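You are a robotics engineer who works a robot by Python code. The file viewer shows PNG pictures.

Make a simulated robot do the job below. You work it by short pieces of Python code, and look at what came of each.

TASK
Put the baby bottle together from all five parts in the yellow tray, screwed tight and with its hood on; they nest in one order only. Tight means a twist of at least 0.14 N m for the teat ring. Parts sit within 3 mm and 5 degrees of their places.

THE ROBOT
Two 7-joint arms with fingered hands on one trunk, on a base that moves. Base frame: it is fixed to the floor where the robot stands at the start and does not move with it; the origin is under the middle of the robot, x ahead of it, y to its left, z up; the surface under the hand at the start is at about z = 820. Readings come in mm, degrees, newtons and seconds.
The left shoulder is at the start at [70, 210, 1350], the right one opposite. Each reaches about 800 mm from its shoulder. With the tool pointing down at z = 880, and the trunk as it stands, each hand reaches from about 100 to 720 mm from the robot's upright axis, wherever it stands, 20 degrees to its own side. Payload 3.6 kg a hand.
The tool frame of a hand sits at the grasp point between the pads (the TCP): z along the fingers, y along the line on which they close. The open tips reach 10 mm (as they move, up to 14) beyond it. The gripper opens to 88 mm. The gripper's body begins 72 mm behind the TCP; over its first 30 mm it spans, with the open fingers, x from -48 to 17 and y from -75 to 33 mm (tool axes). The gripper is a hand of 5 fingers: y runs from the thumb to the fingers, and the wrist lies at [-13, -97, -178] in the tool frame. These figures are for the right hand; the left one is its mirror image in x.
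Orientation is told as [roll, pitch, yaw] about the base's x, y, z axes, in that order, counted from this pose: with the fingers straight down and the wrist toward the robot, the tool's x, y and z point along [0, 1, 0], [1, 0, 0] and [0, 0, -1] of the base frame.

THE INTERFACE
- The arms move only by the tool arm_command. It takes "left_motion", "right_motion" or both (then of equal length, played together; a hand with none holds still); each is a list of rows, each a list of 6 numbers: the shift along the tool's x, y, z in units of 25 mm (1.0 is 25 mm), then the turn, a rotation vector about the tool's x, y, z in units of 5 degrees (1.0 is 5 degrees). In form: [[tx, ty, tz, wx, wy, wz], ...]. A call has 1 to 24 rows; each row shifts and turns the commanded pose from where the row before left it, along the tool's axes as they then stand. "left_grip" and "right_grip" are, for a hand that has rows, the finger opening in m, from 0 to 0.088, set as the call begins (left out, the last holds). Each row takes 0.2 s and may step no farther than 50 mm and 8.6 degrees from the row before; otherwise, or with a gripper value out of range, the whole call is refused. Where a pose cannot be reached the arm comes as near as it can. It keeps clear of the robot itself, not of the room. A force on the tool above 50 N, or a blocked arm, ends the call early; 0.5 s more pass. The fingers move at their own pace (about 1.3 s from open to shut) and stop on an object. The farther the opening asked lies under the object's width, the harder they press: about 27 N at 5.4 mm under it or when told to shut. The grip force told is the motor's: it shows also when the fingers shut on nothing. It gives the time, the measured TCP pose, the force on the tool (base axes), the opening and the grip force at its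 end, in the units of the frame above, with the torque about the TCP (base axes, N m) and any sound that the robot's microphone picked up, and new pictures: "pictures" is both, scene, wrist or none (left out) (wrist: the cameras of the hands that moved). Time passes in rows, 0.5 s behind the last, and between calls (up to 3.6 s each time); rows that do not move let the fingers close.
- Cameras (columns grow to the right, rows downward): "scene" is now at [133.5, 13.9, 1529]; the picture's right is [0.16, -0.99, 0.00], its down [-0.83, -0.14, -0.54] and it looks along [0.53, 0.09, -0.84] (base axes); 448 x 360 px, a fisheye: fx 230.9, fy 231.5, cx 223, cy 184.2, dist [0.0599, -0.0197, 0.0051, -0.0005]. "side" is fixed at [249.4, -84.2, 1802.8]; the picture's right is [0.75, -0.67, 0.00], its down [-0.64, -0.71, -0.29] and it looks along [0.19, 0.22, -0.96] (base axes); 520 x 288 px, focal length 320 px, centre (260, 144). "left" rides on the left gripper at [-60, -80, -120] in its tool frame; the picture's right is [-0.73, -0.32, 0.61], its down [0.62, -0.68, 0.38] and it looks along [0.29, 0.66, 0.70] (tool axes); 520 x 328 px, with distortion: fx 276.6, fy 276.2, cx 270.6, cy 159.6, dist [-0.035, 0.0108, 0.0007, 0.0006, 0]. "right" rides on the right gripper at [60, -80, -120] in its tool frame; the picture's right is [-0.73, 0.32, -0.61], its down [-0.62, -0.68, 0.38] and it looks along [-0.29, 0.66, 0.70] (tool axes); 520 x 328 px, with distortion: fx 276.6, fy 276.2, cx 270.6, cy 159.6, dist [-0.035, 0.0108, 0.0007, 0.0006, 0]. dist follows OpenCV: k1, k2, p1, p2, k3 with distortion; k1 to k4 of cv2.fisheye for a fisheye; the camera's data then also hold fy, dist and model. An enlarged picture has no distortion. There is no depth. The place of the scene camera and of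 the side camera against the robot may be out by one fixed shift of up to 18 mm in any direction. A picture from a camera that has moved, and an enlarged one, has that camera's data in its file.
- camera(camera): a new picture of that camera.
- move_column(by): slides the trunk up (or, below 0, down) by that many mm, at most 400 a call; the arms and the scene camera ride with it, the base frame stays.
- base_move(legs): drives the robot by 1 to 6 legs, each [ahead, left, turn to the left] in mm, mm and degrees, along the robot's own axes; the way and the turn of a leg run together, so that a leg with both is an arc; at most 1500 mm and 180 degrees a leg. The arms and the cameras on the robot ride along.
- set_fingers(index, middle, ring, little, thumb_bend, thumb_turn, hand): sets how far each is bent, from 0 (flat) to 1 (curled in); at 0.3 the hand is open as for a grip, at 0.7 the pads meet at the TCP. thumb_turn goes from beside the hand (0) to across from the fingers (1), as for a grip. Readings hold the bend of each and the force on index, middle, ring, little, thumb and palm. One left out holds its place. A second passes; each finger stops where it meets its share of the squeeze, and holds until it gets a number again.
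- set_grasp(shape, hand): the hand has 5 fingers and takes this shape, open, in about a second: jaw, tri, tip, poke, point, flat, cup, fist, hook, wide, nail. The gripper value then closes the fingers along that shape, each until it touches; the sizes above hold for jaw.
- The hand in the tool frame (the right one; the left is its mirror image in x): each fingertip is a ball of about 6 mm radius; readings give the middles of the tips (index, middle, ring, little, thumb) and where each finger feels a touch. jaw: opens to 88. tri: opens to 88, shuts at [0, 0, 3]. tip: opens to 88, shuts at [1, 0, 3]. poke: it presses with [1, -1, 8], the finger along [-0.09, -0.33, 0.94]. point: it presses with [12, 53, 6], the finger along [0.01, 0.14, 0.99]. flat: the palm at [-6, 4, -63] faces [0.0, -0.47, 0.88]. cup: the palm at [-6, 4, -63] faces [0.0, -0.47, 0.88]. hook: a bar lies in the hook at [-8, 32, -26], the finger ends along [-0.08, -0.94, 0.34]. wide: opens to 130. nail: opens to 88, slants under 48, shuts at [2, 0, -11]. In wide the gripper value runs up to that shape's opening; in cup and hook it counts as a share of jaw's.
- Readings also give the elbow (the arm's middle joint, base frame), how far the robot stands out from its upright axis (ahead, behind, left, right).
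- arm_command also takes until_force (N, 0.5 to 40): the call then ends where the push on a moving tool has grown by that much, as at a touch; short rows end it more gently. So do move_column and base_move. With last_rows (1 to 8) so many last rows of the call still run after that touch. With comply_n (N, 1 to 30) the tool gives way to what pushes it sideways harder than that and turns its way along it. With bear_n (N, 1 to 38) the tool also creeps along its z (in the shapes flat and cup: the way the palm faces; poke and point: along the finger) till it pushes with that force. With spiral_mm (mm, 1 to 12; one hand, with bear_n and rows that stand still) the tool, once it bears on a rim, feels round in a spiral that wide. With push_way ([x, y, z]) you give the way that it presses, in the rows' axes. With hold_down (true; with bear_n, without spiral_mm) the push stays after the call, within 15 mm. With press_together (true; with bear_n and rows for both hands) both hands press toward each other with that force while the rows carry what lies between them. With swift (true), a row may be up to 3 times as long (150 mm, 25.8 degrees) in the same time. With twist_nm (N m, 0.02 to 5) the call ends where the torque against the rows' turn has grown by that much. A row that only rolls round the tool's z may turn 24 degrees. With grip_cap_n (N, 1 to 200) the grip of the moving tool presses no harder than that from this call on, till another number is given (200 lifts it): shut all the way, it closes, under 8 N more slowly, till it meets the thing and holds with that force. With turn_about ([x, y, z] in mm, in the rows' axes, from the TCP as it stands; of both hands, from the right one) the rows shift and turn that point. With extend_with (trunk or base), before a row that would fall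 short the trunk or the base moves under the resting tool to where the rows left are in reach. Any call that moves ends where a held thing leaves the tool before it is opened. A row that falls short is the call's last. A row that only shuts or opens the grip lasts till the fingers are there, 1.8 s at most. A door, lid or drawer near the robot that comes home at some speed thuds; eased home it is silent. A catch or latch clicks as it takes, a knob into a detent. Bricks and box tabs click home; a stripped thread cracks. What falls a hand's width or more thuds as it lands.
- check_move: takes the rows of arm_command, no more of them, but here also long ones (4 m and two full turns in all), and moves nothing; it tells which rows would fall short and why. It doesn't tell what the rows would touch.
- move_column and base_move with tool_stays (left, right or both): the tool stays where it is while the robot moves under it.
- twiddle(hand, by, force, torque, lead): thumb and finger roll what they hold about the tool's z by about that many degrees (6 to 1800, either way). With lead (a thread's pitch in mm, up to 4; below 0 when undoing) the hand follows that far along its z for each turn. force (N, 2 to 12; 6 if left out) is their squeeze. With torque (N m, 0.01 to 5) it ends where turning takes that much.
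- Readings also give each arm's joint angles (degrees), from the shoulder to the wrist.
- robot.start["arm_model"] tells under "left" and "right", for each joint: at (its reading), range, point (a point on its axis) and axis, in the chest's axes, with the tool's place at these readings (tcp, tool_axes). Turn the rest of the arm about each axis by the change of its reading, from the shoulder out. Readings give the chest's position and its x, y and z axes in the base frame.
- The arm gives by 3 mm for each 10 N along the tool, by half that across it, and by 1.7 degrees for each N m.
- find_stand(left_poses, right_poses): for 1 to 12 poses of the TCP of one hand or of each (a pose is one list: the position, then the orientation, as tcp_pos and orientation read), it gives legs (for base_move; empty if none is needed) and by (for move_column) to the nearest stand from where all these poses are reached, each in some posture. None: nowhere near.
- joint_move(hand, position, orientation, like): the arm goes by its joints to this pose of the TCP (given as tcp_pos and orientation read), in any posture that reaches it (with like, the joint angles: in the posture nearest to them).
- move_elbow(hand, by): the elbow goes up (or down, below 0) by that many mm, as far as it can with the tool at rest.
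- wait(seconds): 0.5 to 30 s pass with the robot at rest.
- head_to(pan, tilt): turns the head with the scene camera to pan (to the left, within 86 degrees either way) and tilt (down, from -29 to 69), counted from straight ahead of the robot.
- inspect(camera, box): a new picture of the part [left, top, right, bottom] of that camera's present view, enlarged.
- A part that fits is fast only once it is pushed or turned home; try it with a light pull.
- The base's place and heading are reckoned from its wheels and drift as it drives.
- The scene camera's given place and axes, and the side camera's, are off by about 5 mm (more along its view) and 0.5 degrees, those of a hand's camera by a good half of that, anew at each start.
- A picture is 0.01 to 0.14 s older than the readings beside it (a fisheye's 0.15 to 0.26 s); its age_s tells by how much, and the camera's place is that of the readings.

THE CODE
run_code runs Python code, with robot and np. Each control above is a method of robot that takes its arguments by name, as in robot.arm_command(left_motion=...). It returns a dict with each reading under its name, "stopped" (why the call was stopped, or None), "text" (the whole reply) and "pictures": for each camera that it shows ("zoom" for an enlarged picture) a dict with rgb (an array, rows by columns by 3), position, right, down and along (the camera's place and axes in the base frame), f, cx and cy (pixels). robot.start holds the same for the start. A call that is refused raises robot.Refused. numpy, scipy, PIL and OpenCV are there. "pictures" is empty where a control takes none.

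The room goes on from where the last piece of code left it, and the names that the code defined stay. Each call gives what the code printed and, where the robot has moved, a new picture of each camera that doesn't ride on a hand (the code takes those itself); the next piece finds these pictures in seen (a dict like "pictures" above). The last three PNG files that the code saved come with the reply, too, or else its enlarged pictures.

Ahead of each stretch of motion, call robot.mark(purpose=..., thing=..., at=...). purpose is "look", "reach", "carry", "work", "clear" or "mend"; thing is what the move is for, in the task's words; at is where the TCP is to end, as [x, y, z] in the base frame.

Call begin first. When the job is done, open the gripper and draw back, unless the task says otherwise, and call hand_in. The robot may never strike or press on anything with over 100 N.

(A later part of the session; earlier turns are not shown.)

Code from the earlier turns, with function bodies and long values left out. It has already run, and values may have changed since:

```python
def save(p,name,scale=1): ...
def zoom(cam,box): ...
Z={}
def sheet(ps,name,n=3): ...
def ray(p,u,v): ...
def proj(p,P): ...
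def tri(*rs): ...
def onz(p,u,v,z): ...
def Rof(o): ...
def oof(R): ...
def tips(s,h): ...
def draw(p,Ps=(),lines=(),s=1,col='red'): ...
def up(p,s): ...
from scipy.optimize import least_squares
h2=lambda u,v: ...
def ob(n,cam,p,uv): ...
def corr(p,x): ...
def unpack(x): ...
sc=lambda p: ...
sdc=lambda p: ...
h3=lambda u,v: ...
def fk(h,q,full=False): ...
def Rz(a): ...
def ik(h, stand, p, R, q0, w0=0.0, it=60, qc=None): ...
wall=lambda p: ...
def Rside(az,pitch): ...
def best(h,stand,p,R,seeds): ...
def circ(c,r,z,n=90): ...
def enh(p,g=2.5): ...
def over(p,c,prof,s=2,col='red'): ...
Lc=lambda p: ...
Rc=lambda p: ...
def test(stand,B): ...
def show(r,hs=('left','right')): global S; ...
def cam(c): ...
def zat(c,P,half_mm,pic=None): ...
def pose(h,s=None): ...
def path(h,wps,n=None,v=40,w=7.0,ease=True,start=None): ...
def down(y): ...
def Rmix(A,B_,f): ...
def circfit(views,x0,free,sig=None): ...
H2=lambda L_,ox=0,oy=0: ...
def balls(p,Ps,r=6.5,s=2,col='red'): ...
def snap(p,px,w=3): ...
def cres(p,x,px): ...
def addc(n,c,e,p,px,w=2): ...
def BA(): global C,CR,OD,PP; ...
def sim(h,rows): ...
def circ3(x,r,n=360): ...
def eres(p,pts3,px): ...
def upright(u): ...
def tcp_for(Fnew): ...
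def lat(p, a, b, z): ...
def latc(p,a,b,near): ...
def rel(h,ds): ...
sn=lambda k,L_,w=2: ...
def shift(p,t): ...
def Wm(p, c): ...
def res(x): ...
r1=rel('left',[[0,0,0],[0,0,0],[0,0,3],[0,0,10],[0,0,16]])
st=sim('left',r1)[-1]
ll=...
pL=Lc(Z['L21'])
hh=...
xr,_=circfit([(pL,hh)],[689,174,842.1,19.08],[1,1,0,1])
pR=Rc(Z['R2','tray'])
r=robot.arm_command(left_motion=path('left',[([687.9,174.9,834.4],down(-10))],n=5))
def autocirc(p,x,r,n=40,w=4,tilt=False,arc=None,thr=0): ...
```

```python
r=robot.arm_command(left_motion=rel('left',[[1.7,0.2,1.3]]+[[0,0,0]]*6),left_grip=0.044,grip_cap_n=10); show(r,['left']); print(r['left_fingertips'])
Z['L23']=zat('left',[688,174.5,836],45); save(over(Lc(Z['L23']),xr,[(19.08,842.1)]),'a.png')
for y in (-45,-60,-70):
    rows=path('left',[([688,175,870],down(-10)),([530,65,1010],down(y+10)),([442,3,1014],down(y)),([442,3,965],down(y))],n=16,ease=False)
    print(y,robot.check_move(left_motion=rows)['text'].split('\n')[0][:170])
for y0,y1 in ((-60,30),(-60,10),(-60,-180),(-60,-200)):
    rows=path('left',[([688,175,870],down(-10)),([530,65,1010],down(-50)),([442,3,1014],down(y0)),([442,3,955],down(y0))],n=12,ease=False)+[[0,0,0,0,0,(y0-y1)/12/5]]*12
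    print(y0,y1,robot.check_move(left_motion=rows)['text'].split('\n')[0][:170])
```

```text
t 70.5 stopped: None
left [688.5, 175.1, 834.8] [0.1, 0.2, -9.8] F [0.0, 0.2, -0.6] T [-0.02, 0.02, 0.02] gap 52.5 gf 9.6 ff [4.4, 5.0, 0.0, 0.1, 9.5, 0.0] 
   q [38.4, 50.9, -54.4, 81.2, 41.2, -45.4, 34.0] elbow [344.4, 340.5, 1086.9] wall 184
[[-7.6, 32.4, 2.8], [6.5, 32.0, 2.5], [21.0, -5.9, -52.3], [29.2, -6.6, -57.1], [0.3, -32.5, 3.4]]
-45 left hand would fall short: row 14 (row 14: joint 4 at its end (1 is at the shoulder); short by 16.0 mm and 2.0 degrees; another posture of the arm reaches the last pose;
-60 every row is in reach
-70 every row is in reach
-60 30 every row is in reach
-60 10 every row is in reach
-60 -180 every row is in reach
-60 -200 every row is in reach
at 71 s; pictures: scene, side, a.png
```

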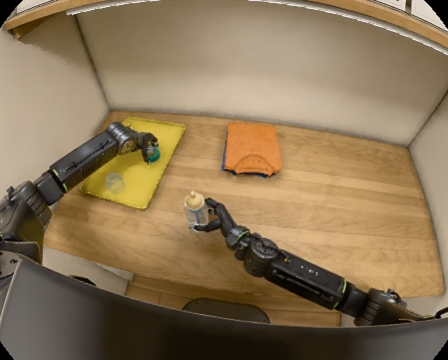

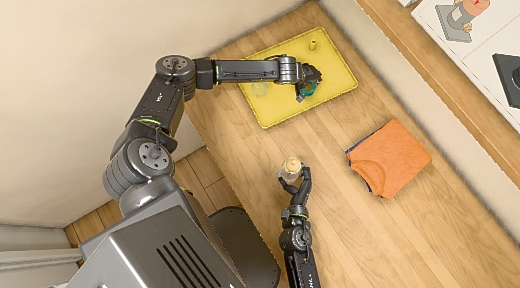

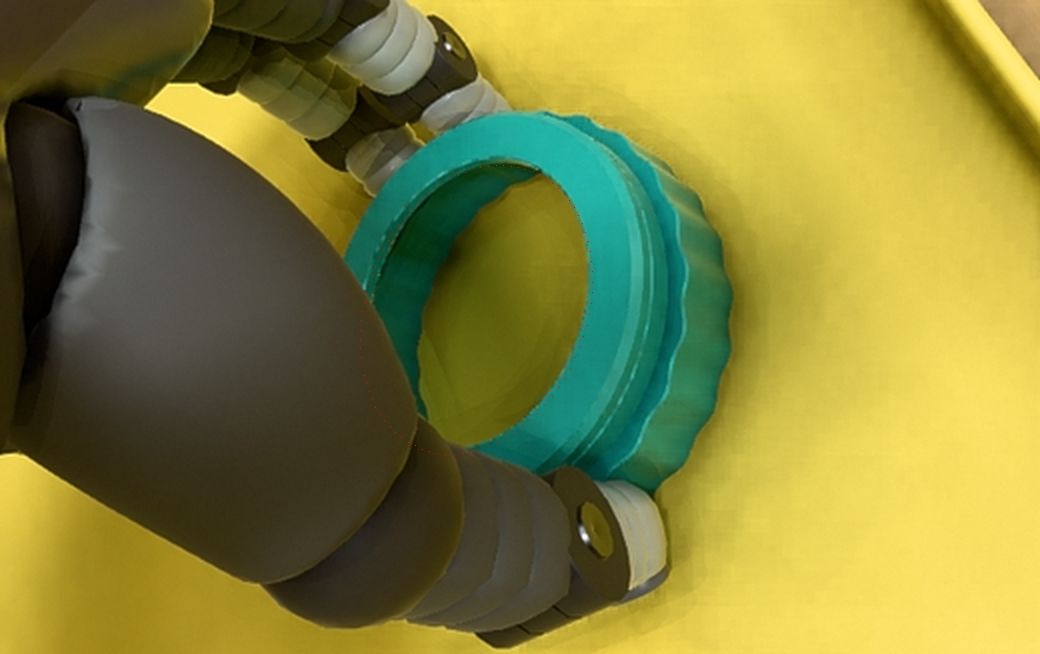

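```python
robot.mark(purpose='carry',thing='teat ring',at=[441,3,956])
r1=rel('left',[[0,0,5],[0,0,12]]); st=sim('left',r1)[-1]
ll=r1+path('left',[([660,155,915],down(-17)),([530,62,1012],down(-55)),([452,10,1018],down(-69)),([440.6,2.8,1006],down(-70)),([440.6,2.8,978],down(-70))],n=22,start=st)
print(np.abs(ll).max(0),robot.check_move(left_motion=ll)['text'][:100]); print([np.round(p) for p,_ in sim('left',ll)][-9:])
```

```text
[0.9 0.3 0.8 0.  0.  0.7] every row is in reach
left fingertips at the last pose, as now bent (base frame): [[443.0, -28.0, 97
[array([ 538.,   67., 1011.]), array([ 522.,   57., 1013.]), array([ 504.,   45., 1015.]), array([ 486.,   32., 1017.]), array([ 467.,   20., 1018.]), array([ 451.,    9., 1018.]), array([ 441.,    3., 1002.]), array([441.,   3., 987.]), array([441.,   3., 978.])]
at 71 s; pictures: scene, side
```

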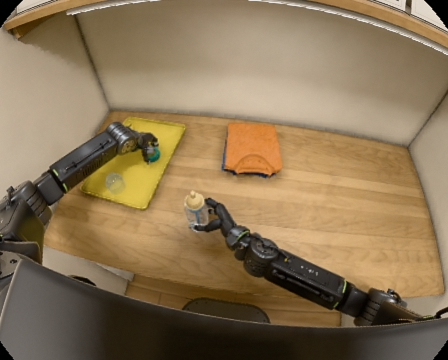

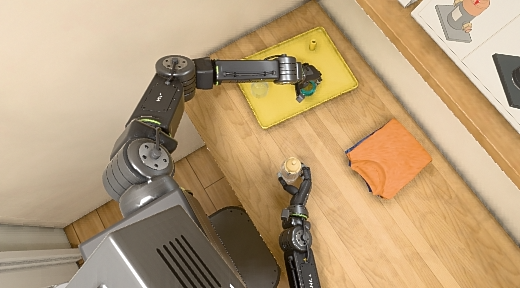

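```python
r=robot.arm_command(left_motion=ll); show(r); print(r['left_fingertips'])
Z['R24']=zoom('right',[50,5,300,175]); Z['L24']=zat('left',[442,4,968],42); Z['sc24']=zat('scene',[442,4,960],48); save(Z['R24'],'a.png',2); save(Z['L24'],'b.png',2); save(Z['sc24'],'c.png',2)
```

```text
t 75.9 stopped: None
left [440.3, 4.4, 978.7] [-0.1, -0.3, -70.1] F [-0.6, -0.2, -0.6] T [0.02, 0.0, -0.03] gap 50.7 gf 9.7 ff [4.0, 4.9, 0.0, 0.1, 8.9, 0.0] 
   q [41.4, 61.8, -57.2, 136.7, 62.1, -60.2, 8.3] elbow [329.3, 376.7, 1133.0] wall 151
right [441.4, 9.1, 875.1] [72.2, -1.3, -9.8] F [0.6, -0.4, 3.3] T [-0.08, -0.07, -0.02] gap 45.3 gf 13.4 ff [6.6, 4.0, 1.9, 2.4, 14.1, 0.0] 
   q [14.8, 24.1, -69.6, 102.7, -38.2, -18.1, 141.1] elbow [150.9, -382.9, 967.4] 
[[-6.8, 32.3, 3.5], [6.5, 32.0, 2.5], [20.3, -4.4, -55.1], [30.6, -4.2, -59.7], [0.3, -32.5, 3.4]]
at 76 s; pictures: scene, side, a.png, b.png, c.png
```

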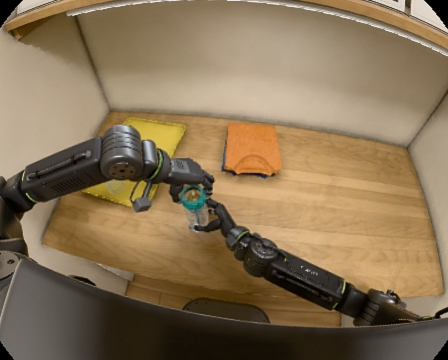

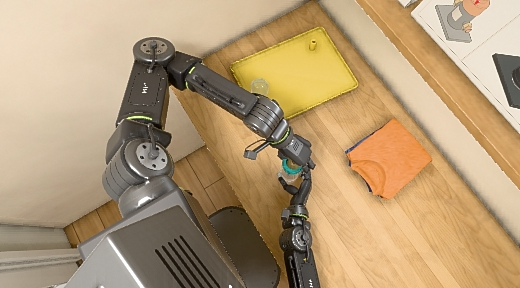

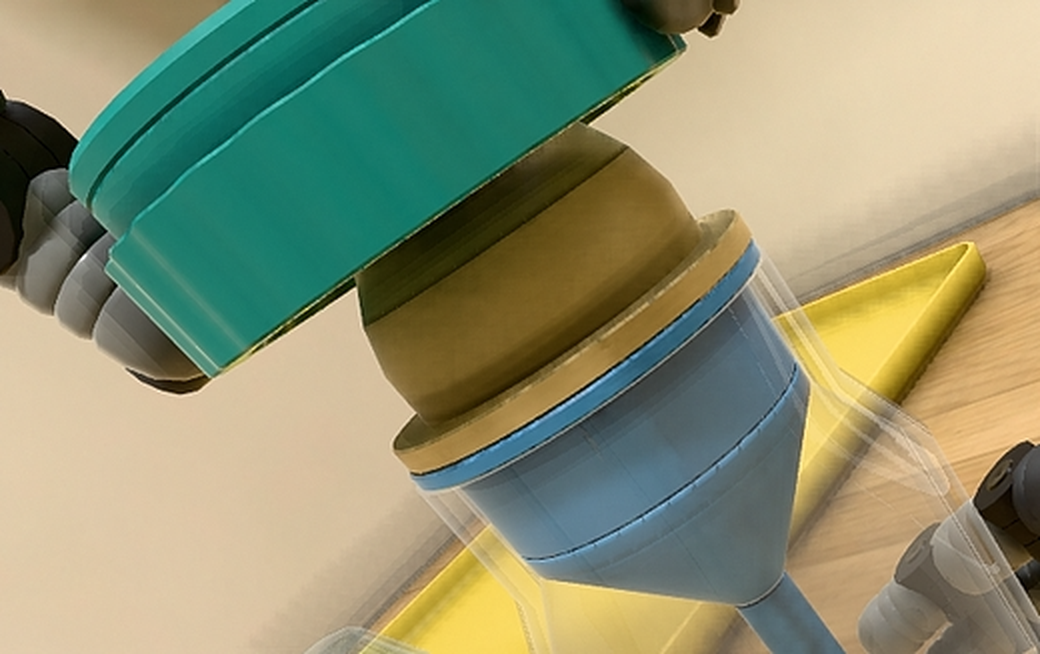

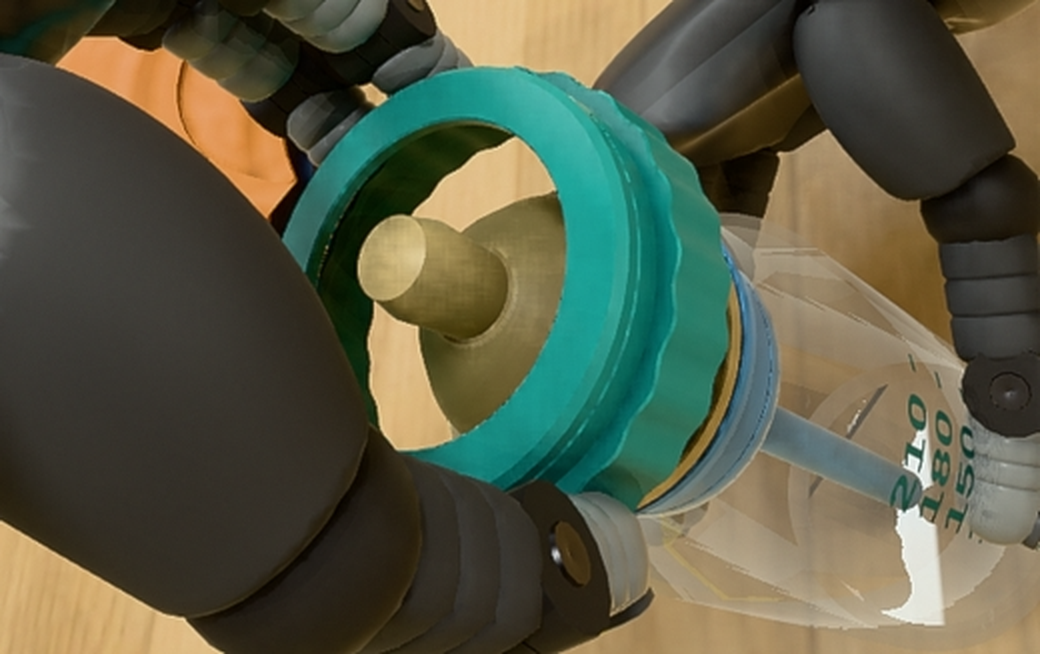

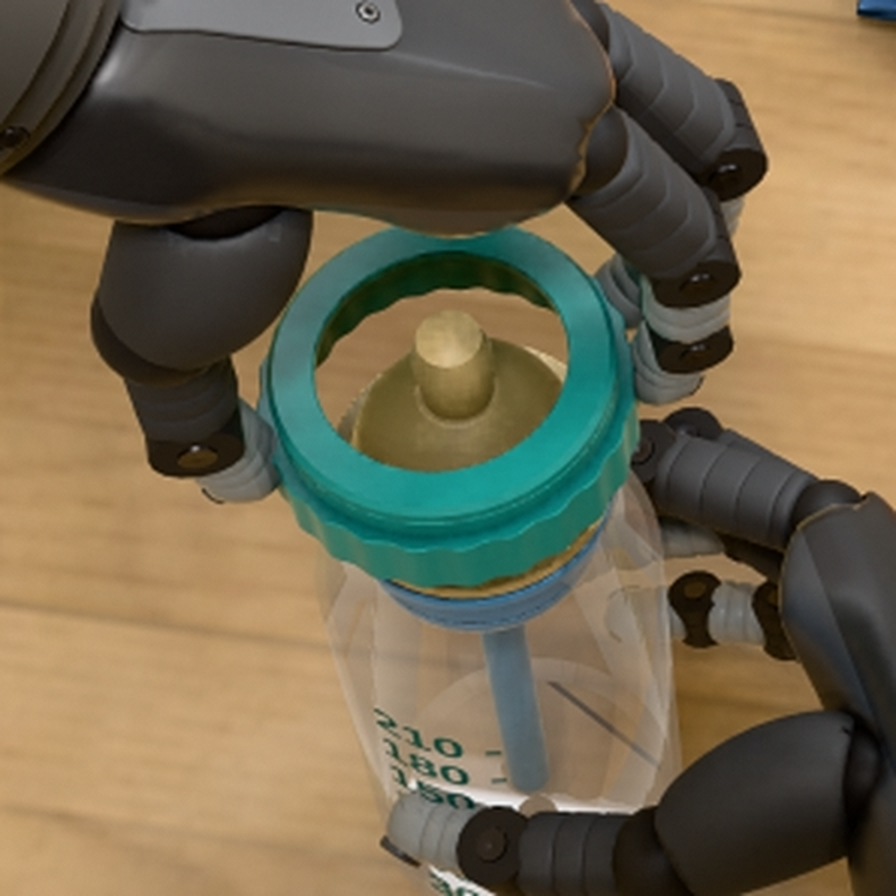

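```python
np.set_printoptions(precision=2)
pR=Rc(Z['R24']); pL=Lc(Z['L24']); pS=sc(Z['sc24'])
E={('hole','L'):sn('L24',[(525,145),(552,185),(566,245),(560,310),(530,375),(480,425),(430,450)]),
   ('otop','L'):sn('L24',[(285,232),(320,170),(370,112),(430,76),(480,68)]),
   ('hole','S'):sn('sc24',[(314,375),(330,430),(380,465),(450,471),(520,443),(560,395),(568,345),(548,295)]),
   ('otop','S'):sn('sc24',[(285,305),(320,262),(360,238),(540,240),(585,275)]),
   ('rbot','R'):sn('R24',[(300,317),(360,272),(430,222),(500,175),(575,123)],1),
   ('tf','R'):sn('R24',[(414,474),(460,462),(530,428),(600,383),(670,328),(730,272),(752,243)],1),
   ('tf','L'):sn('L24',[(737,295),(743,340),(735,400),(710,450),(670,492)],1),
   ('tf','S'):sn('sc24',[(420,595),(470,599),(530,587),(575,560)],1),
   ('seam','R'):sn('R24',[(527,559),(580,548),(650,510),(720,460),(770,410),(797,370)],1)}
PT={('nip','L'):h2(391,258),('nip','S'):h2(448,339),('tip','L'):h2(908,487),('tip','S'):h2(528,778),('cone','R'):h2(762,589)}
def res(x):
    cams_={'R':pR,'L':shift(pL,x[10:13]),'S':shift(pS,x[13:16])}
    tf,nb=circ3(x[:5],22.5); hole,n=circ3(x[5:10],19.08)
    G_={'hole':hole,'otop':circ3(np.r_[x[5:8]-n*x[18],x[8:10]],26.05)[0],'rbot':circ3(np.r_[x[5:8]-n*x[16],x[8:10]],28.6)[0],'tf':tf,'seam':circ3(np.r_[x[:3]-nb*x[17],x[3:5]],19.4)[0]}
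    Pn={'nip':x[:3]+nb*x[19],'tip':x[:3]-nb*114,'cone':x[:3]-nb*x[20]}
    r=[eres(cams_[c],G_[g],px)/0.15 for (g,c),px in E.items()]
    for (g,c),uv in PT.items():
        p=cams_[c]; r.append((proj(p,Pn[g])[0]-uv)/p['f']*((Pn[g]-p['position'])@p['along'])/(0.6 if g=='tip' else 0.2))
    return np.r_[np.concatenate(r),x[10:16]/3,(x[16]-18)/.7,(x[18]-.6)/.3,(x[19]-41)/1]
s=least_squares(res,[441,3,950.8,0,0,441,3,986,0,0,0,0,0,0,0,0,18,16,0.6,41,37],loss='soft_l1'); x=s.x
print('bottle',x[:5],'ring',x[5:10],'camL',x[10:13],'camS',x[13:16],'dims',x[16:],'rms',np.std(s.fun)*.15); print(np.sqrt(np.diag(np.linalg.inv(s.jac.T@s.jac))))
print('R lateral: ring bottom',latc(pR,(216,377),(687,47),[441,3,968]),'teat flange',latc(pR,(392,447),(738,213),[441,3,953]))
```

```text
bottle [440.03   0.75 950.8    0.98  -0.15] ring [439.32   1.93 987.7   -0.26   0.28] camL [-0.3  -3.25  1.28] camS [-0.81 -1.59 -2.24] dims [18.57 13.77  0.86 40.68 35.83] rms 0.1630128080383272
[0.8  0.64 0.28 0.32 0.17 0.85 0.67 0.58 0.34 0.22 0.86 0.72 0.85 1.03 0.66 1.52 0.58 0.15 0.3  0.42 0.4 ]
R lateral: ring bottom (array([440.96,   3.05, 968.83]), np.float64(28.7310969486466)) teat flange (array([441.91,   1.77, 953.11]), np.float64(22.623942306192646))
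at 76 s; pictures: none, as the robot has not moved
```

```python
np.set_printoptions(precision=1)
r=robot.arm_command(left_motion=rel('left',[[0.8,-1.2,-4],[0,0,-5],[0,0,-5],[0,0,-4],[0,0,-3],[0,0,-3],[0,0,-2],[0,0,-2],[0,0,-2],[0,0,-2]]),until_force=3); show(r); print(r['text'].split('\n')[0:2])
Z['R25']=zoom('right',[50,5,300,175]); Z['L25']=zat('left',[442,4,950],42); save(Z['R25'],'a.png',2); save(Z['L25'],'b.png',2)
```

```text
t 78.2 stopped: stopped in row 9 (left hand): the force on the tool changed by as much as was asked; the commanded pose now lies on the row's line, as far along as the tool got
left [440.5, 3.1, 954.2] [-0.1, -0.2, -70.1] F [-0.8, -0.5, -0.7] T [0.03, 0.03, -0.02] gap 50.8 gf 10.4 ff [4.2, 4.8, 0.0, 0.0, 8.8, 0.0] 
   q [38.5, 61.0, -58.8, 134.7, 58.5, -57.5, 7.2] elbow [321.5, 376.9, 1124.9] wall 152
right [441.3, 9.1, 874.9] [72.2, -1.3, -9.7] F [0.0, -0.1, 2.0] T [-0.09, -0.06, -0.01] gap 45.3 gf 11.9 ff [5.3, 3.6, 1.9, 2.4, 12.2, 0.0] 
   q [14.9, 24.1, -69.7, 102.7, -38.2, -18.2, 141.1] elbow [150.9, -382.9, 967.4] 
['time_s: 78.2', 'left_tcp_pos: [440.5, 3.1, 954.2]']
at 78 s; pictures: scene, side, a.png, b.png
```

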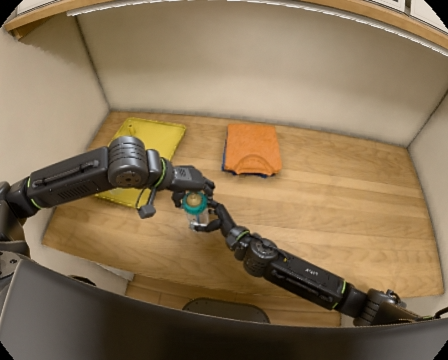

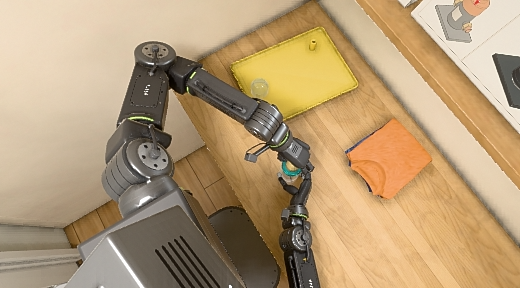

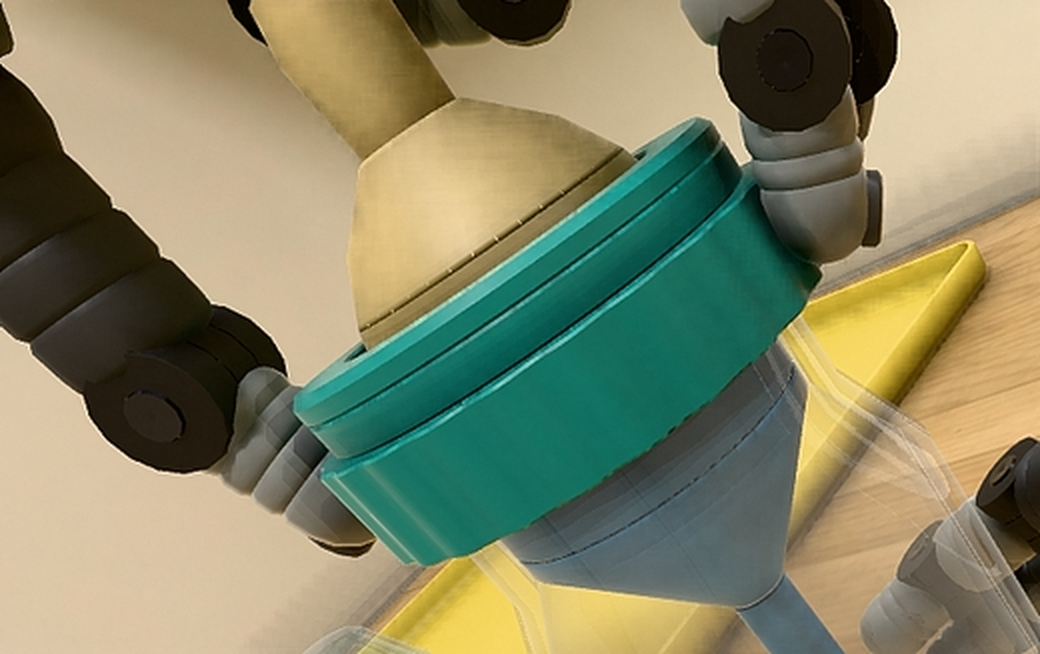

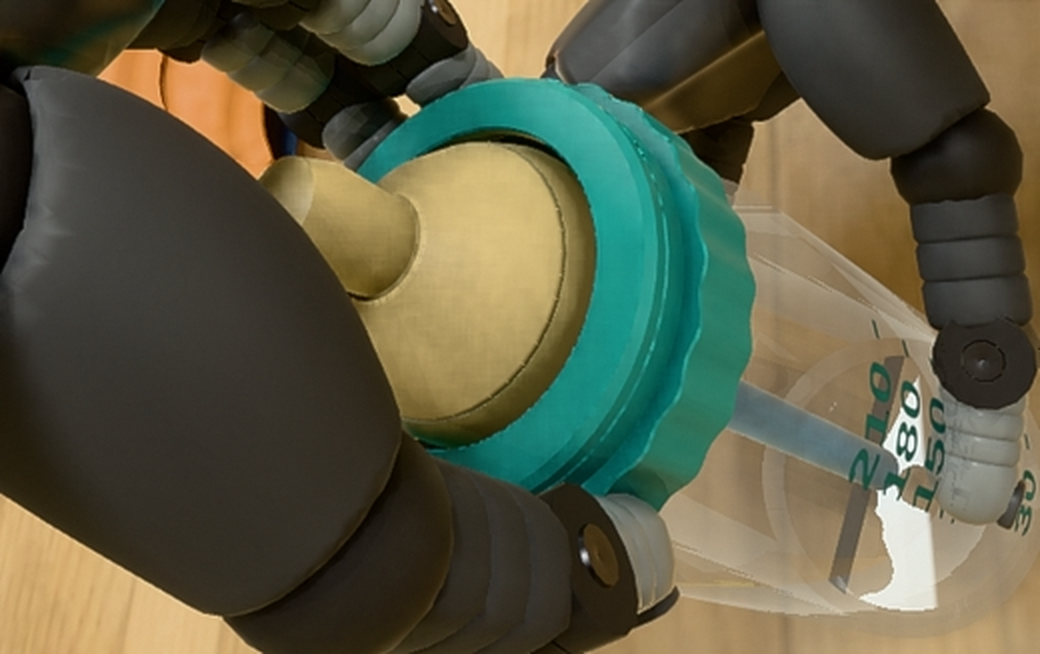

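```python
np.set_printoptions(precision=2)
def ringz(p,a,b,c,d):
    p=Rc(p); A=latc(p,a,b,[441,3,960]); B_=latc(p,c,d,[441,3,978]); print('ring top',A,'teat neck',B_,'dz',B_[0][2]-A[0][2])
ringz(Z['R25'],(294,400),(708,119),(361,160),(455,98))
robot.mark(purpose='work',thing='teat ring',at=[440.5,3,948])
r=robot.arm_command(left_motion=[[0]*6]+[[0,0,0,0,0,1.2]]+[[0,0,0,0,0,2.4]]*9+[[0,0,0,0,0,1.2]],bear_n=3,twist_nm=0.12); show(r); print([l for l in r['text'].split('\n') if not l.startswith(('left_','right_','chest','head','stands','robot x','trunk'))])
Z['R26']=zoom('right',[50,5,300,175]); Z['L26']=zat('left',[442,4,950],42); save(Z['R26'],'a.png',2); save(Z['L26'],'b.png',2)
```

```text
ring top (array([441.45,   2.4 , 962.46]), np.float64(25.85105628830057)) teat neck (array([441.44,   2.42, 976.89]), np.float64(5.572054048689702)) dz 14.426430456734238
t 81.3 stopped: None
left [440.5, 2.5, 952.4] [0.3, 0.1, 169.8] F [-0.7, -1.5, 2.3] T [0.04, 0.09, 0.01] gap 50.1 gf 10.2 ff [4.4, 5.7, 0.1, 0.0, 9.2, 0.1] 
   q [93.5, 31.6, -115.6, 101.7, 122.7, -81.9, -120.0] elbow [457.7, 233.6, 1250.1] wall 271
right [441.4, 9.1, 875.0] [72.2, -1.2, -9.9] F [0.2, 1.8, 0.7] T [-0.13, -0.12, 0.0] gap 45.3 gf 12.4 ff [6.0, 3.9, 1.8, 2.7, 13.7, 0.0] 
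   q [14.7, 24.0, -69.6, 102.8, -38.4, -18.3, 141.0] elbow [147.3, -380.6, 964.2] 
['time_s: 81.3', "left joints allow a turn about the tool's z of: [90.0, -90.0]"]
at 81 s; pictures: scene, side, a.png, b.png
```

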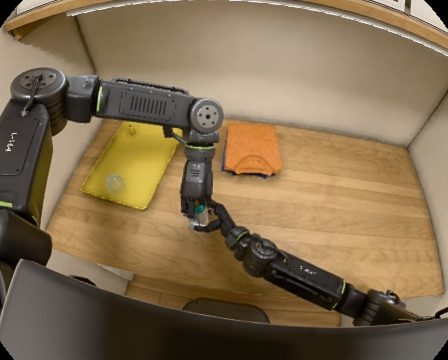

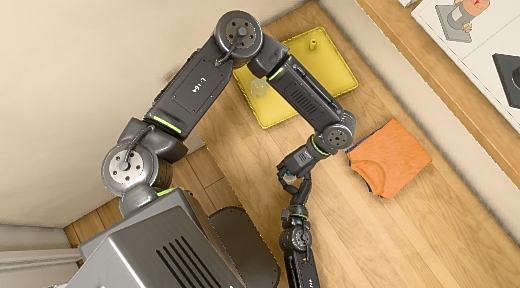

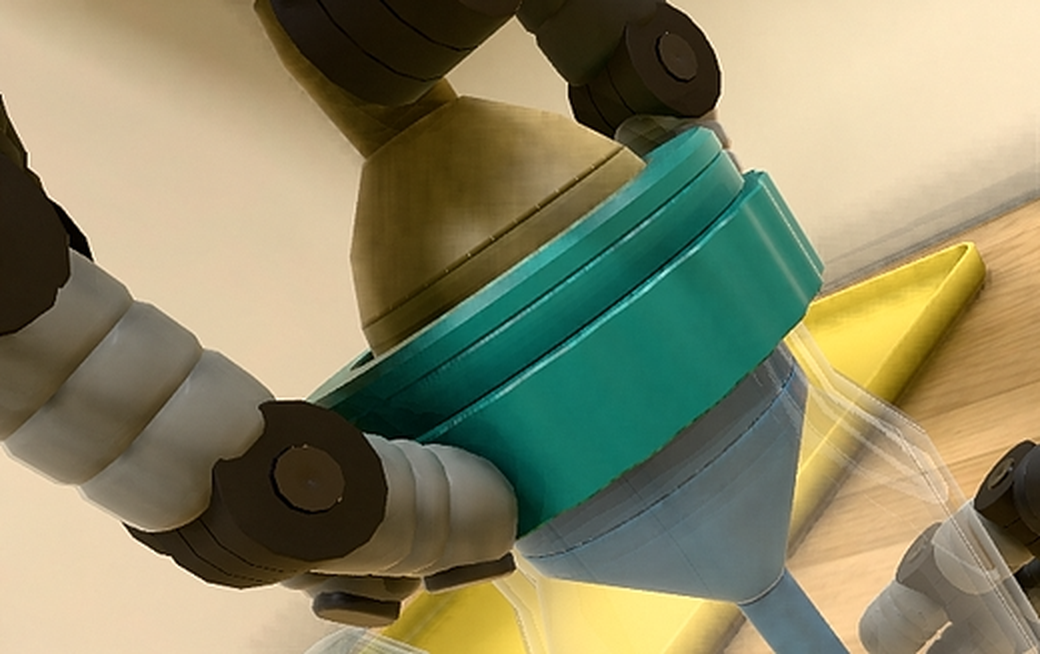

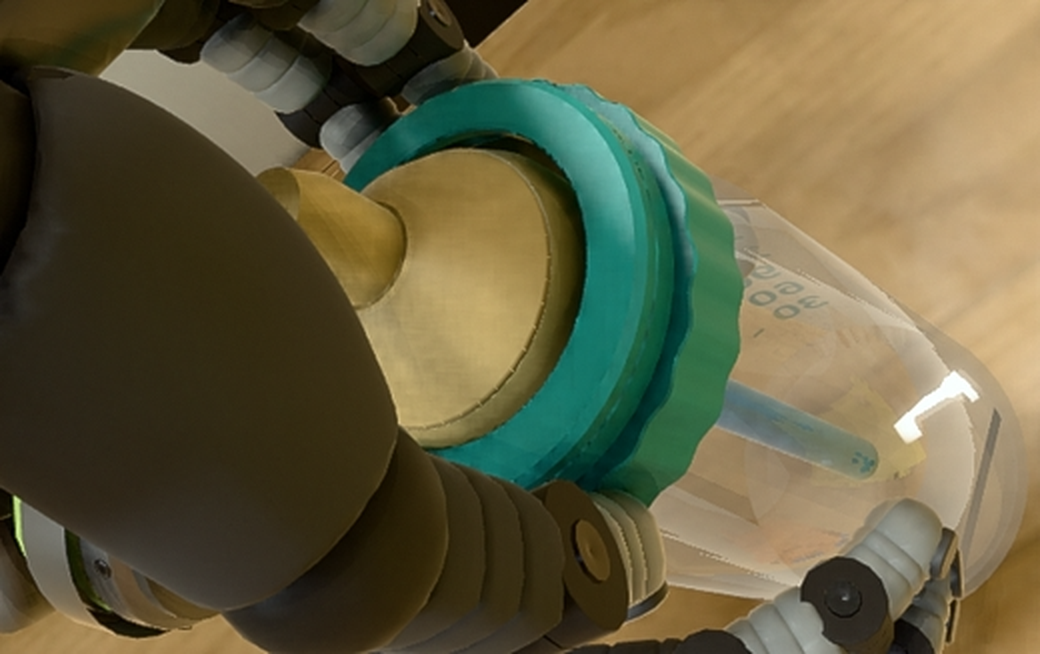

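```python
def roll(total,mx):
    n=int(np.ceil(abs(total)/mx))+1; w=np.ones(n); w[[0,-1]]=0.5; return [[0,0,0,0,0,float(total*k/w.sum()/5)] for k in w]
back=roll(-200,23)
print(robot.check_move(left_motion=back+roll(200,23))['text'].split('\n')[0])
def extra(r): print([l for l in r['text'].split('\n') if not l.startswith(('left_','right_','chest','head','stands','robot x','trunk','time'))])
```

```text
every row is in reach
at 81 s; pictures: scene, side
```

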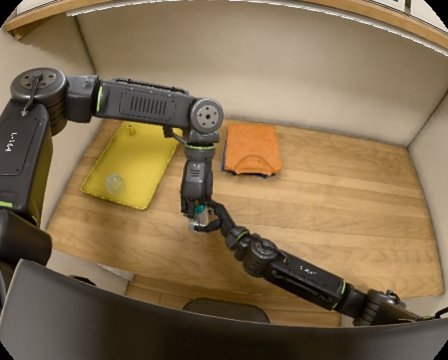

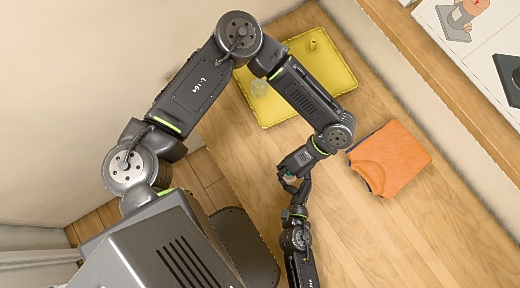

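```python
np.set_printoptions(precision=1)
r=robot.arm_command(left_motion=[[0]*6]+roll(-180,18),left_grip=0.072); show(r); extra(r)
Z['R27']=zoom('right',[50,5,300,175]); Z['L27']=zat('left',[442,4,950],42); save(Z['R27'],'a.png',2); save(Z['L27'],'b.png',2)
```

```text
t 85.5 stopped: None
left [440.2, 3.5, 950.2] [-0.4, -0.2, -10.1] F [-0.4, -0.1, -0.3] T [-0.01, -0.02, -0.01] gap 70.4 gf 0.0 ff [0.0, 0.0, 0.0, 0.0, 0.1, 0.1] 
   q [95.7, 41.2, -126.8, 143.3, 28.7, -81.1, 116.4] elbow [435.9, 283.3, 1251.0] wall 226
right [441.4, 8.8, 874.9] [72.2, -1.2, -9.9] F [0.1, 0.0, 1.6] T [-0.03, -0.09, 0.02] gap 45.4 gf 11.9 ff [5.8, 4.1, 1.9, 2.5, 13.8, 0.1] 
   q [14.9, 24.2, -69.8, 102.7, -38.6, -18.3, 141.6] elbow [151.5, -386.4, 966.5] 
["left joints allow a turn about the tool's z of: [60.0, -50.0]"]
at 86 s; pictures: scene, side, a.png, b.png
```

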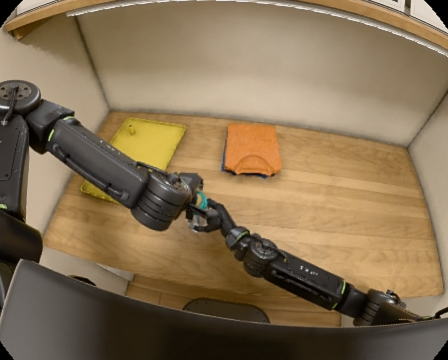

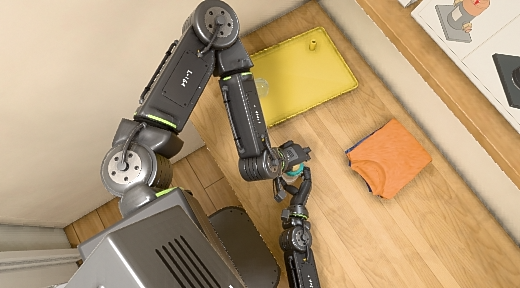

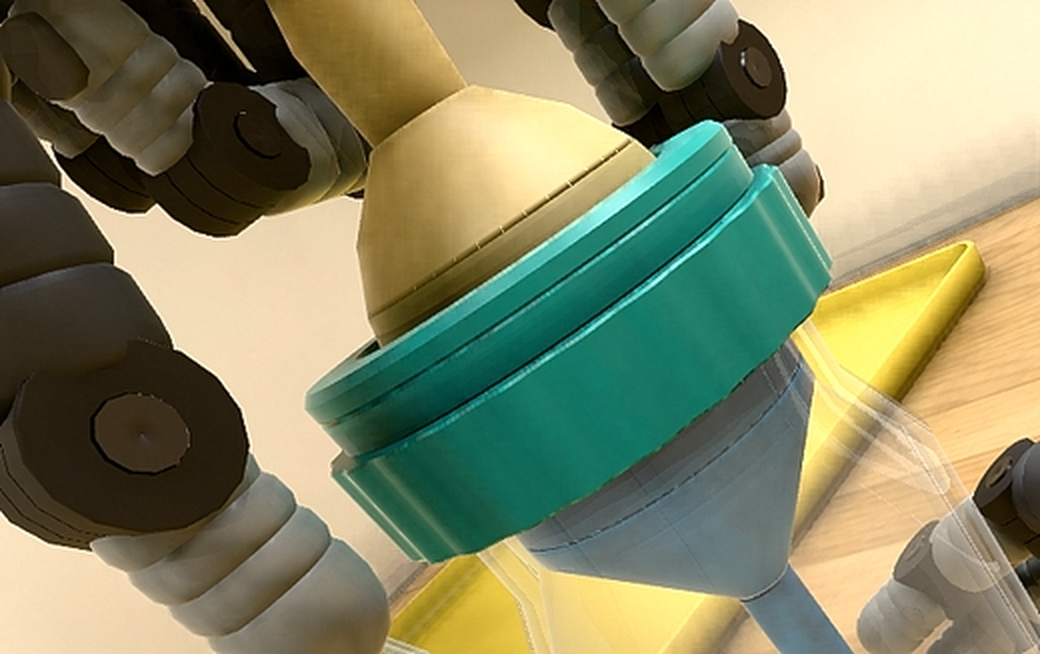

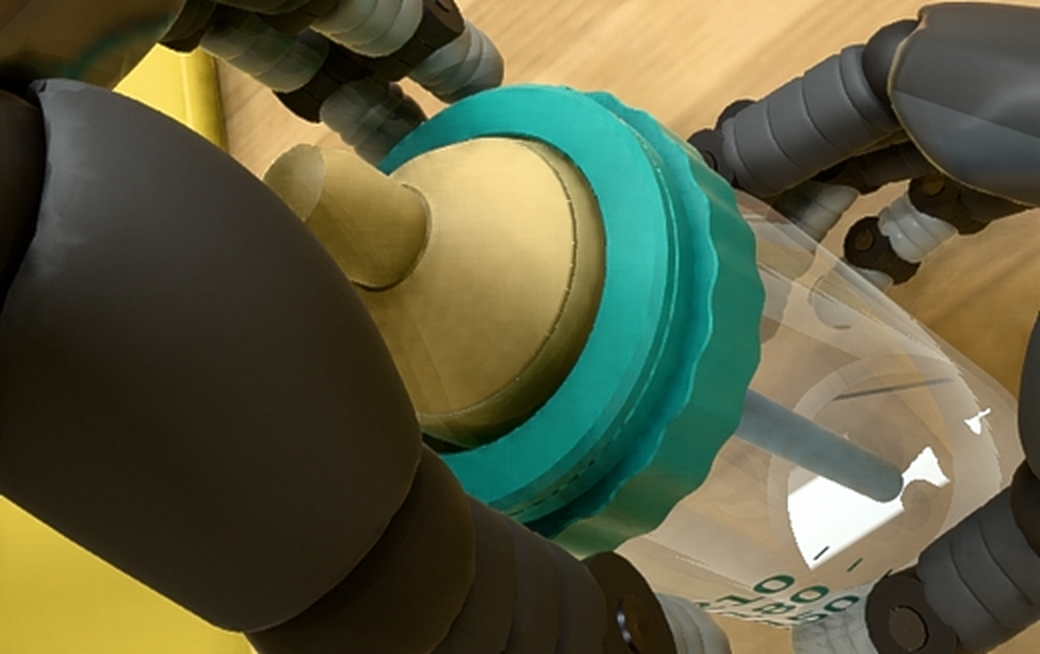

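```python
np.set_printoptions(precision=2)
ringz(Z['R27'],(305,400),(719,122),(372,149),(469,85))
pL=Lc(Z['L27']); px=sn('L27',[(380,168),(420,125),(470,96),(520,85)]); ph=sn('L27',[(560,155),(595,200),(607,260),(595,325),(560,390),(505,437),(460,451)])
def ring_in_tool(pL,px,ph):
    s=least_squares(lambda x:np.r_[eres(pL,circ(x,26.05,x[2]-0.8,360),px),eres(pL,circ(x,19.08,x[2],360),ph)],[441,3,961.]); p0,R=pose('left'); print('ring',s.x,np.std(s.fun),'from TCP',s.x-p0,'tool',R.T@(s.x-p0)); return s.x-p0
d=ring_in_tool(pL,px,ph)
```

```text
ring top (array([442.11,   1.5 , 961.65]), np.float64(25.911640981155983)) teat neck (array([442.62,   0.78, 977.07]), np.float64(5.76817649731628)) dz 15.422111705850739
ring [440.1    1.28 960.87] 0.13498957252663785 from TCP [-0.1  -2.22 10.67] tool [ -2.28   0.33 -10.66]
at 86 s; pictures: none, as the robot has not moved
```

```python
np.set_printoptions(precision=1)
r=robot.arm_command(left_motion=rel('left',[[0,-1.7,1.0]]+[[0,0,0]]*3),left_grip=0.044); show(r,['left'])
r=robot.arm_command(left_motion=roll(180,15),bear_n=3,twist_nm=0.12); show(r); extra(r)
Z['R28']=zoom('right',[50,5,300,175]); save(Z['R28'],'a.png',2)
```

```text
t 87.0 stopped: None
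left [439.8, 1.2, 952.7] [-0.1, -0.2, -10.1] F [-0.1, -0.2, -0.2] T [-0.01, 0.01, 0.02] gap 50.8 gf 9.5 ff [4.7, 4.4, 0.0, 0.1, 9.6, 0.0] 
   q [95.8, 41.0, -126.5, 143.3, 29.1, -81.2, 116.3] elbow [436.8, 282.8, 1254.4] wall 226
t 90.3 stopped: None
left [441.3, 1.5, 950.7] [0.4, 0.1, 170.3] F [-1.1, -1.3, 4.1] T [0.0, 0.09, 0.04] gap 49.6 gf 10.3 ff [5.8, 5.3, 0.0, 0.1, 9.5, 0.1] 
   q [92.8, 31.5, -115.2, 101.2, 122.5, -81.8, -119.9] elbow [458.5, 233.1, 1247.4] wall 271
right [441.7, 8.0, 875.3] [72.2, -1.3, -9.9] F [1.9, 1.0, 0.9] T [-0.08, -0.09, 0.0] gap 45.4 gf 11.6 ff [6.3, 4.2, 2.0, 2.8, 13.6, 0.1] 
   q [14.9, 24.1, -69.8, 102.7, -38.7, -18.3, 141.5] elbow [152.4, -381.6, 967.3] 
["left joints allow a turn about the tool's z of: [90.0, -90.0]"]
at 90 s; pictures: scene, side, a.png
```

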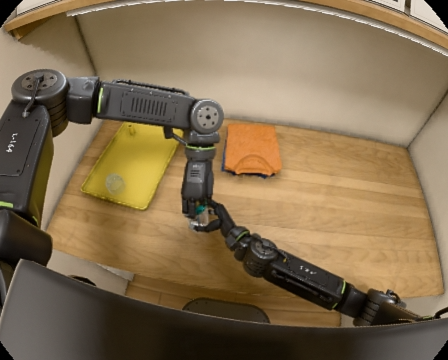

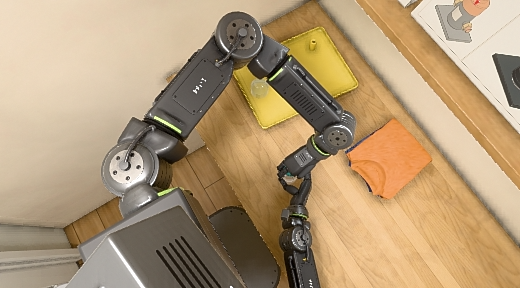

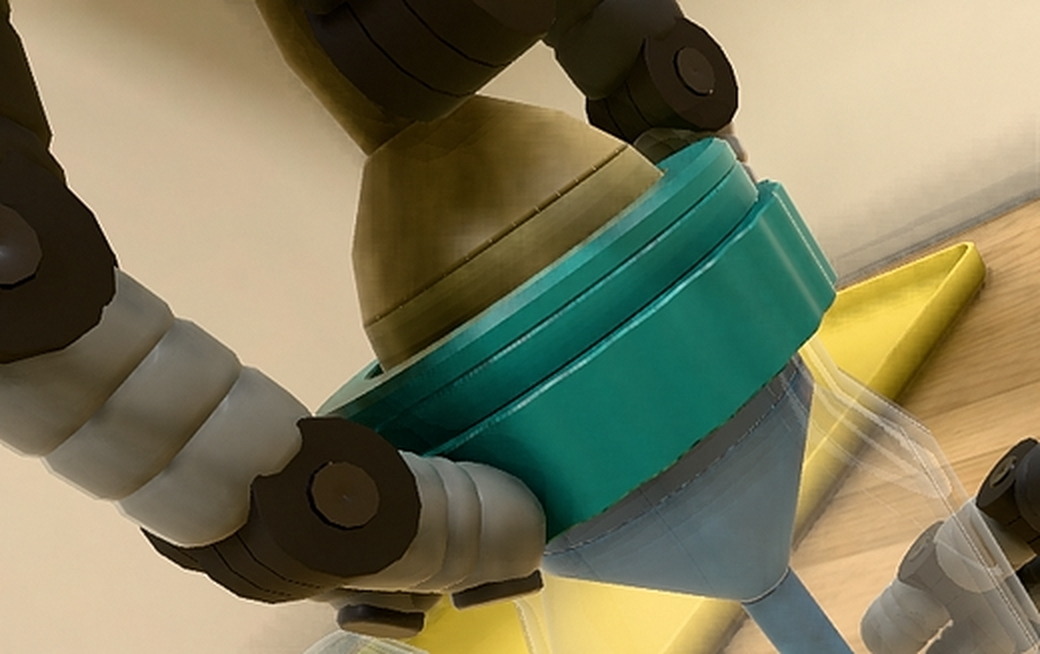

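```python
r=robot.arm_command(left_motion=[[0]*6]+roll(-180,18),left_grip=0.072); show(r); extra(r)
Z['R29']=zoom('right',[50,5,300,175]); Z['L29']=zat('left',[442,4,950],42); save(Z['R29'],'a.png',2); save(Z['L29'],'b.png',2)
```

```text
t 94.6 stopped: None
left [440.4, 1.8, 950.1] [-0.9, -0.3, -10.0] F [0.6, 0.4, 0.4] T [-0.02, 0.03, 0.0] gap 72.3 gf 0.1 ff [0.1, 0.1, 0.0, 0.0, 0.1, 0.0] 
   q [95.9, 40.5, -127.7, 143.0, 28.0, -80.6, 117.6] elbow [438.1, 280.9, 1254.9] wall 228
right [441.4, 7.9, 875.3] [72.3, -1.2, -9.9] F [0.0, -0.4, 1.5] T [-0.08, -0.04, 0.01] gap 45.4 gf 12.2 ff [5.8, 4.0, 1.9, 2.2, 13.1, 0.0] 
   q [15.1, 24.2, -70.0, 102.7, -39.0, -18.3, 142.1] elbow [155.5, -383.8, 967.8] 
["left joints allow a turn about the tool's z of: [60.0, -50.0]"]
at 95 s; pictures: scene, side, a.png, b.png
```

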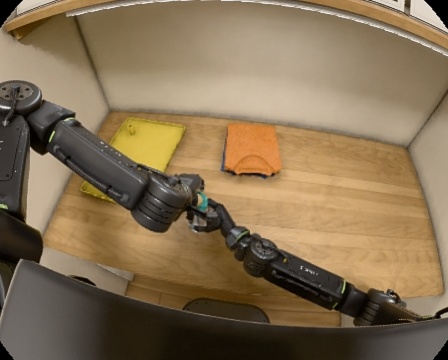

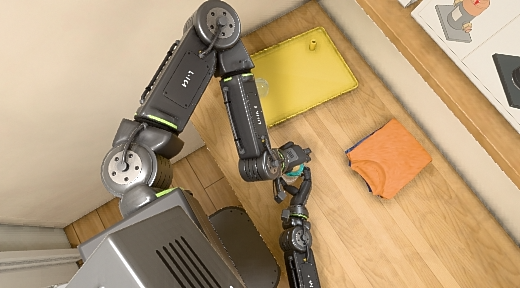

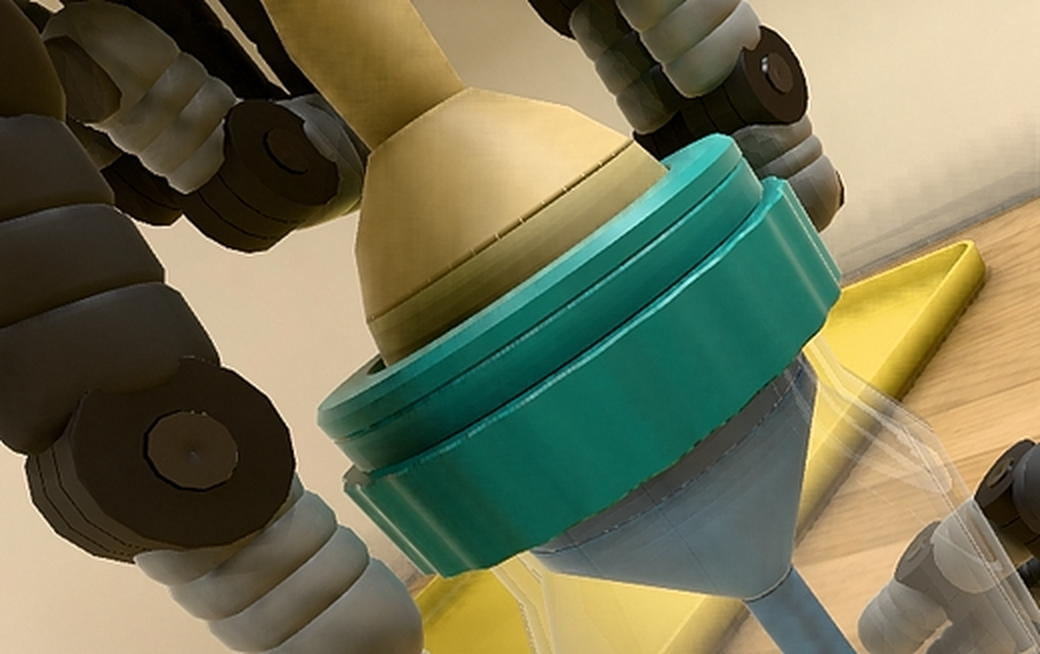

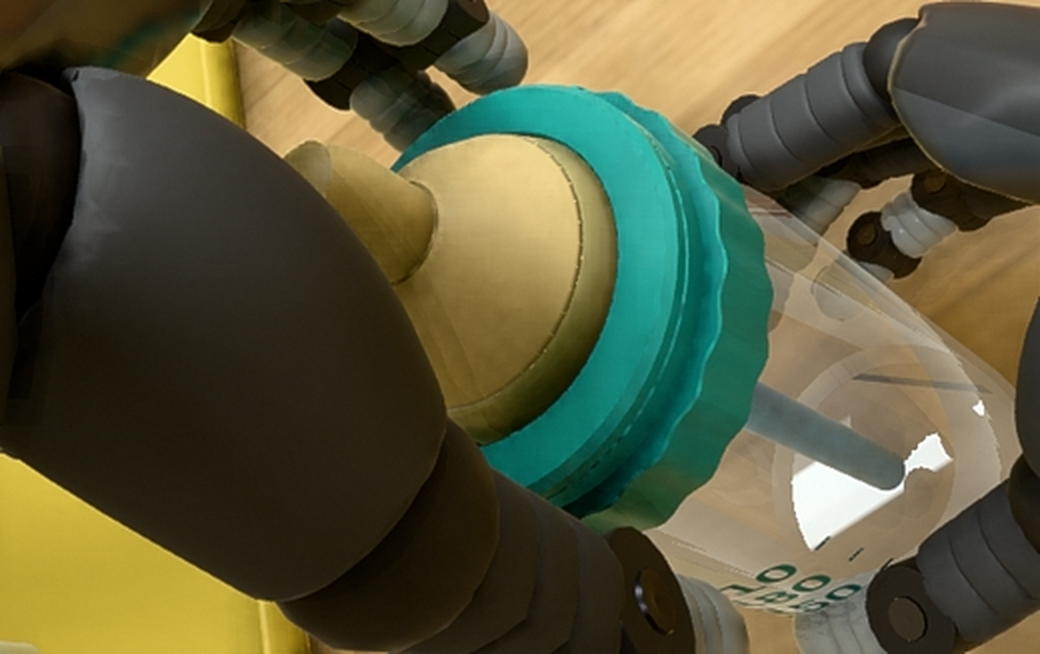

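```python
np.set_printoptions(precision=2)
ringz(Z['R29'],(317,414),(730,137),(371,151),(468,87))
d=ring_in_tool(Lc(Z['L29']),sn('L29',[(393,168),(430,127),(480,97),(530,85)]),sn('L29',[(575,155),(607,200),(618,260),(606,320),(572,385),(520,430),(485,445)]))
np.set_printoptions(precision=1)
r=robot.arm_command(left_motion=rel('left',[np.r_[np.clip(d[:2]*0.7,-2,2),np.clip(d[2]-9.8,-1,1.5)]]+[[0,0,0]]*3),left_grip=0.044); show(r,['left'])
r=robot.arm_command(left_motion=roll(180,13),bear_n=3,twist_nm=0.12); show(r); extra(r)
Z['R30']=zoom('right',[50,5,300,175]); save(Z['R30'],'a.png',2)
```

```text
ring top (array([442.  ,   1.65, 959.85]), np.float64(26.058372964063484)) teat neck (array([442.38,   1.11, 977.  ]), np.float64(5.773918098150811)) dz 17.146329732944764
ring [440.55   0.39 958.48] 0.1378123236531773 from TCP [ 0.15 -1.41  8.38] tool [-1.5   0.43 -8.35]
t 96.1 stopped: None
left [439.8, 1.9, 949.1] [-0.3, -0.1, -10.1] F [-0.3, 0.7, 0.6] T [0.03, 0.03, 0.0] gap 52.1 gf 10.3 ff [4.8, 4.0, 0.0, 0.0, 9.1, 0.1] 
   q [95.9, 40.0, -127.6, 142.7, 28.6, -80.8, 117.5] elbow [440.7, 274.8, 1255.2] wall 233
t 99.8 stopped: None
left [441.3, -0.0, 946.9] [0.7, 0.0, 170.2] F [-1.7, 0.2, 2.5] T [0.03, 0.15, 0.01] gap 50.5 gf 9.9 ff [5.9, 4.9, 0.0, 0.0, 9.0, 0.1] 
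   q [92.1, 31.4, -115.0, 100.9, 122.0, -81.7, -120.0] elbow [457.7, 229.0, 1242.7] wall 276
right [441.7, 7.9, 875.3] [72.2, -1.2, -9.9] F [2.3, 0.6, 1.4] T [-0.07, -0.07, -0.06] gap 45.3 gf 11.7 ff [5.3, 3.7, 2.1, 2.2, 11.8, 0.1] 
   q [15.0, 24.2, -70.0, 102.7, -39.1, -18.4, 142.1] elbow [152.5, -384.4, 966.3] 
["left joints allow a turn about the tool's z of: [90.0, -90.0]"]
at 100 s; pictures: scene, side, a.png
```

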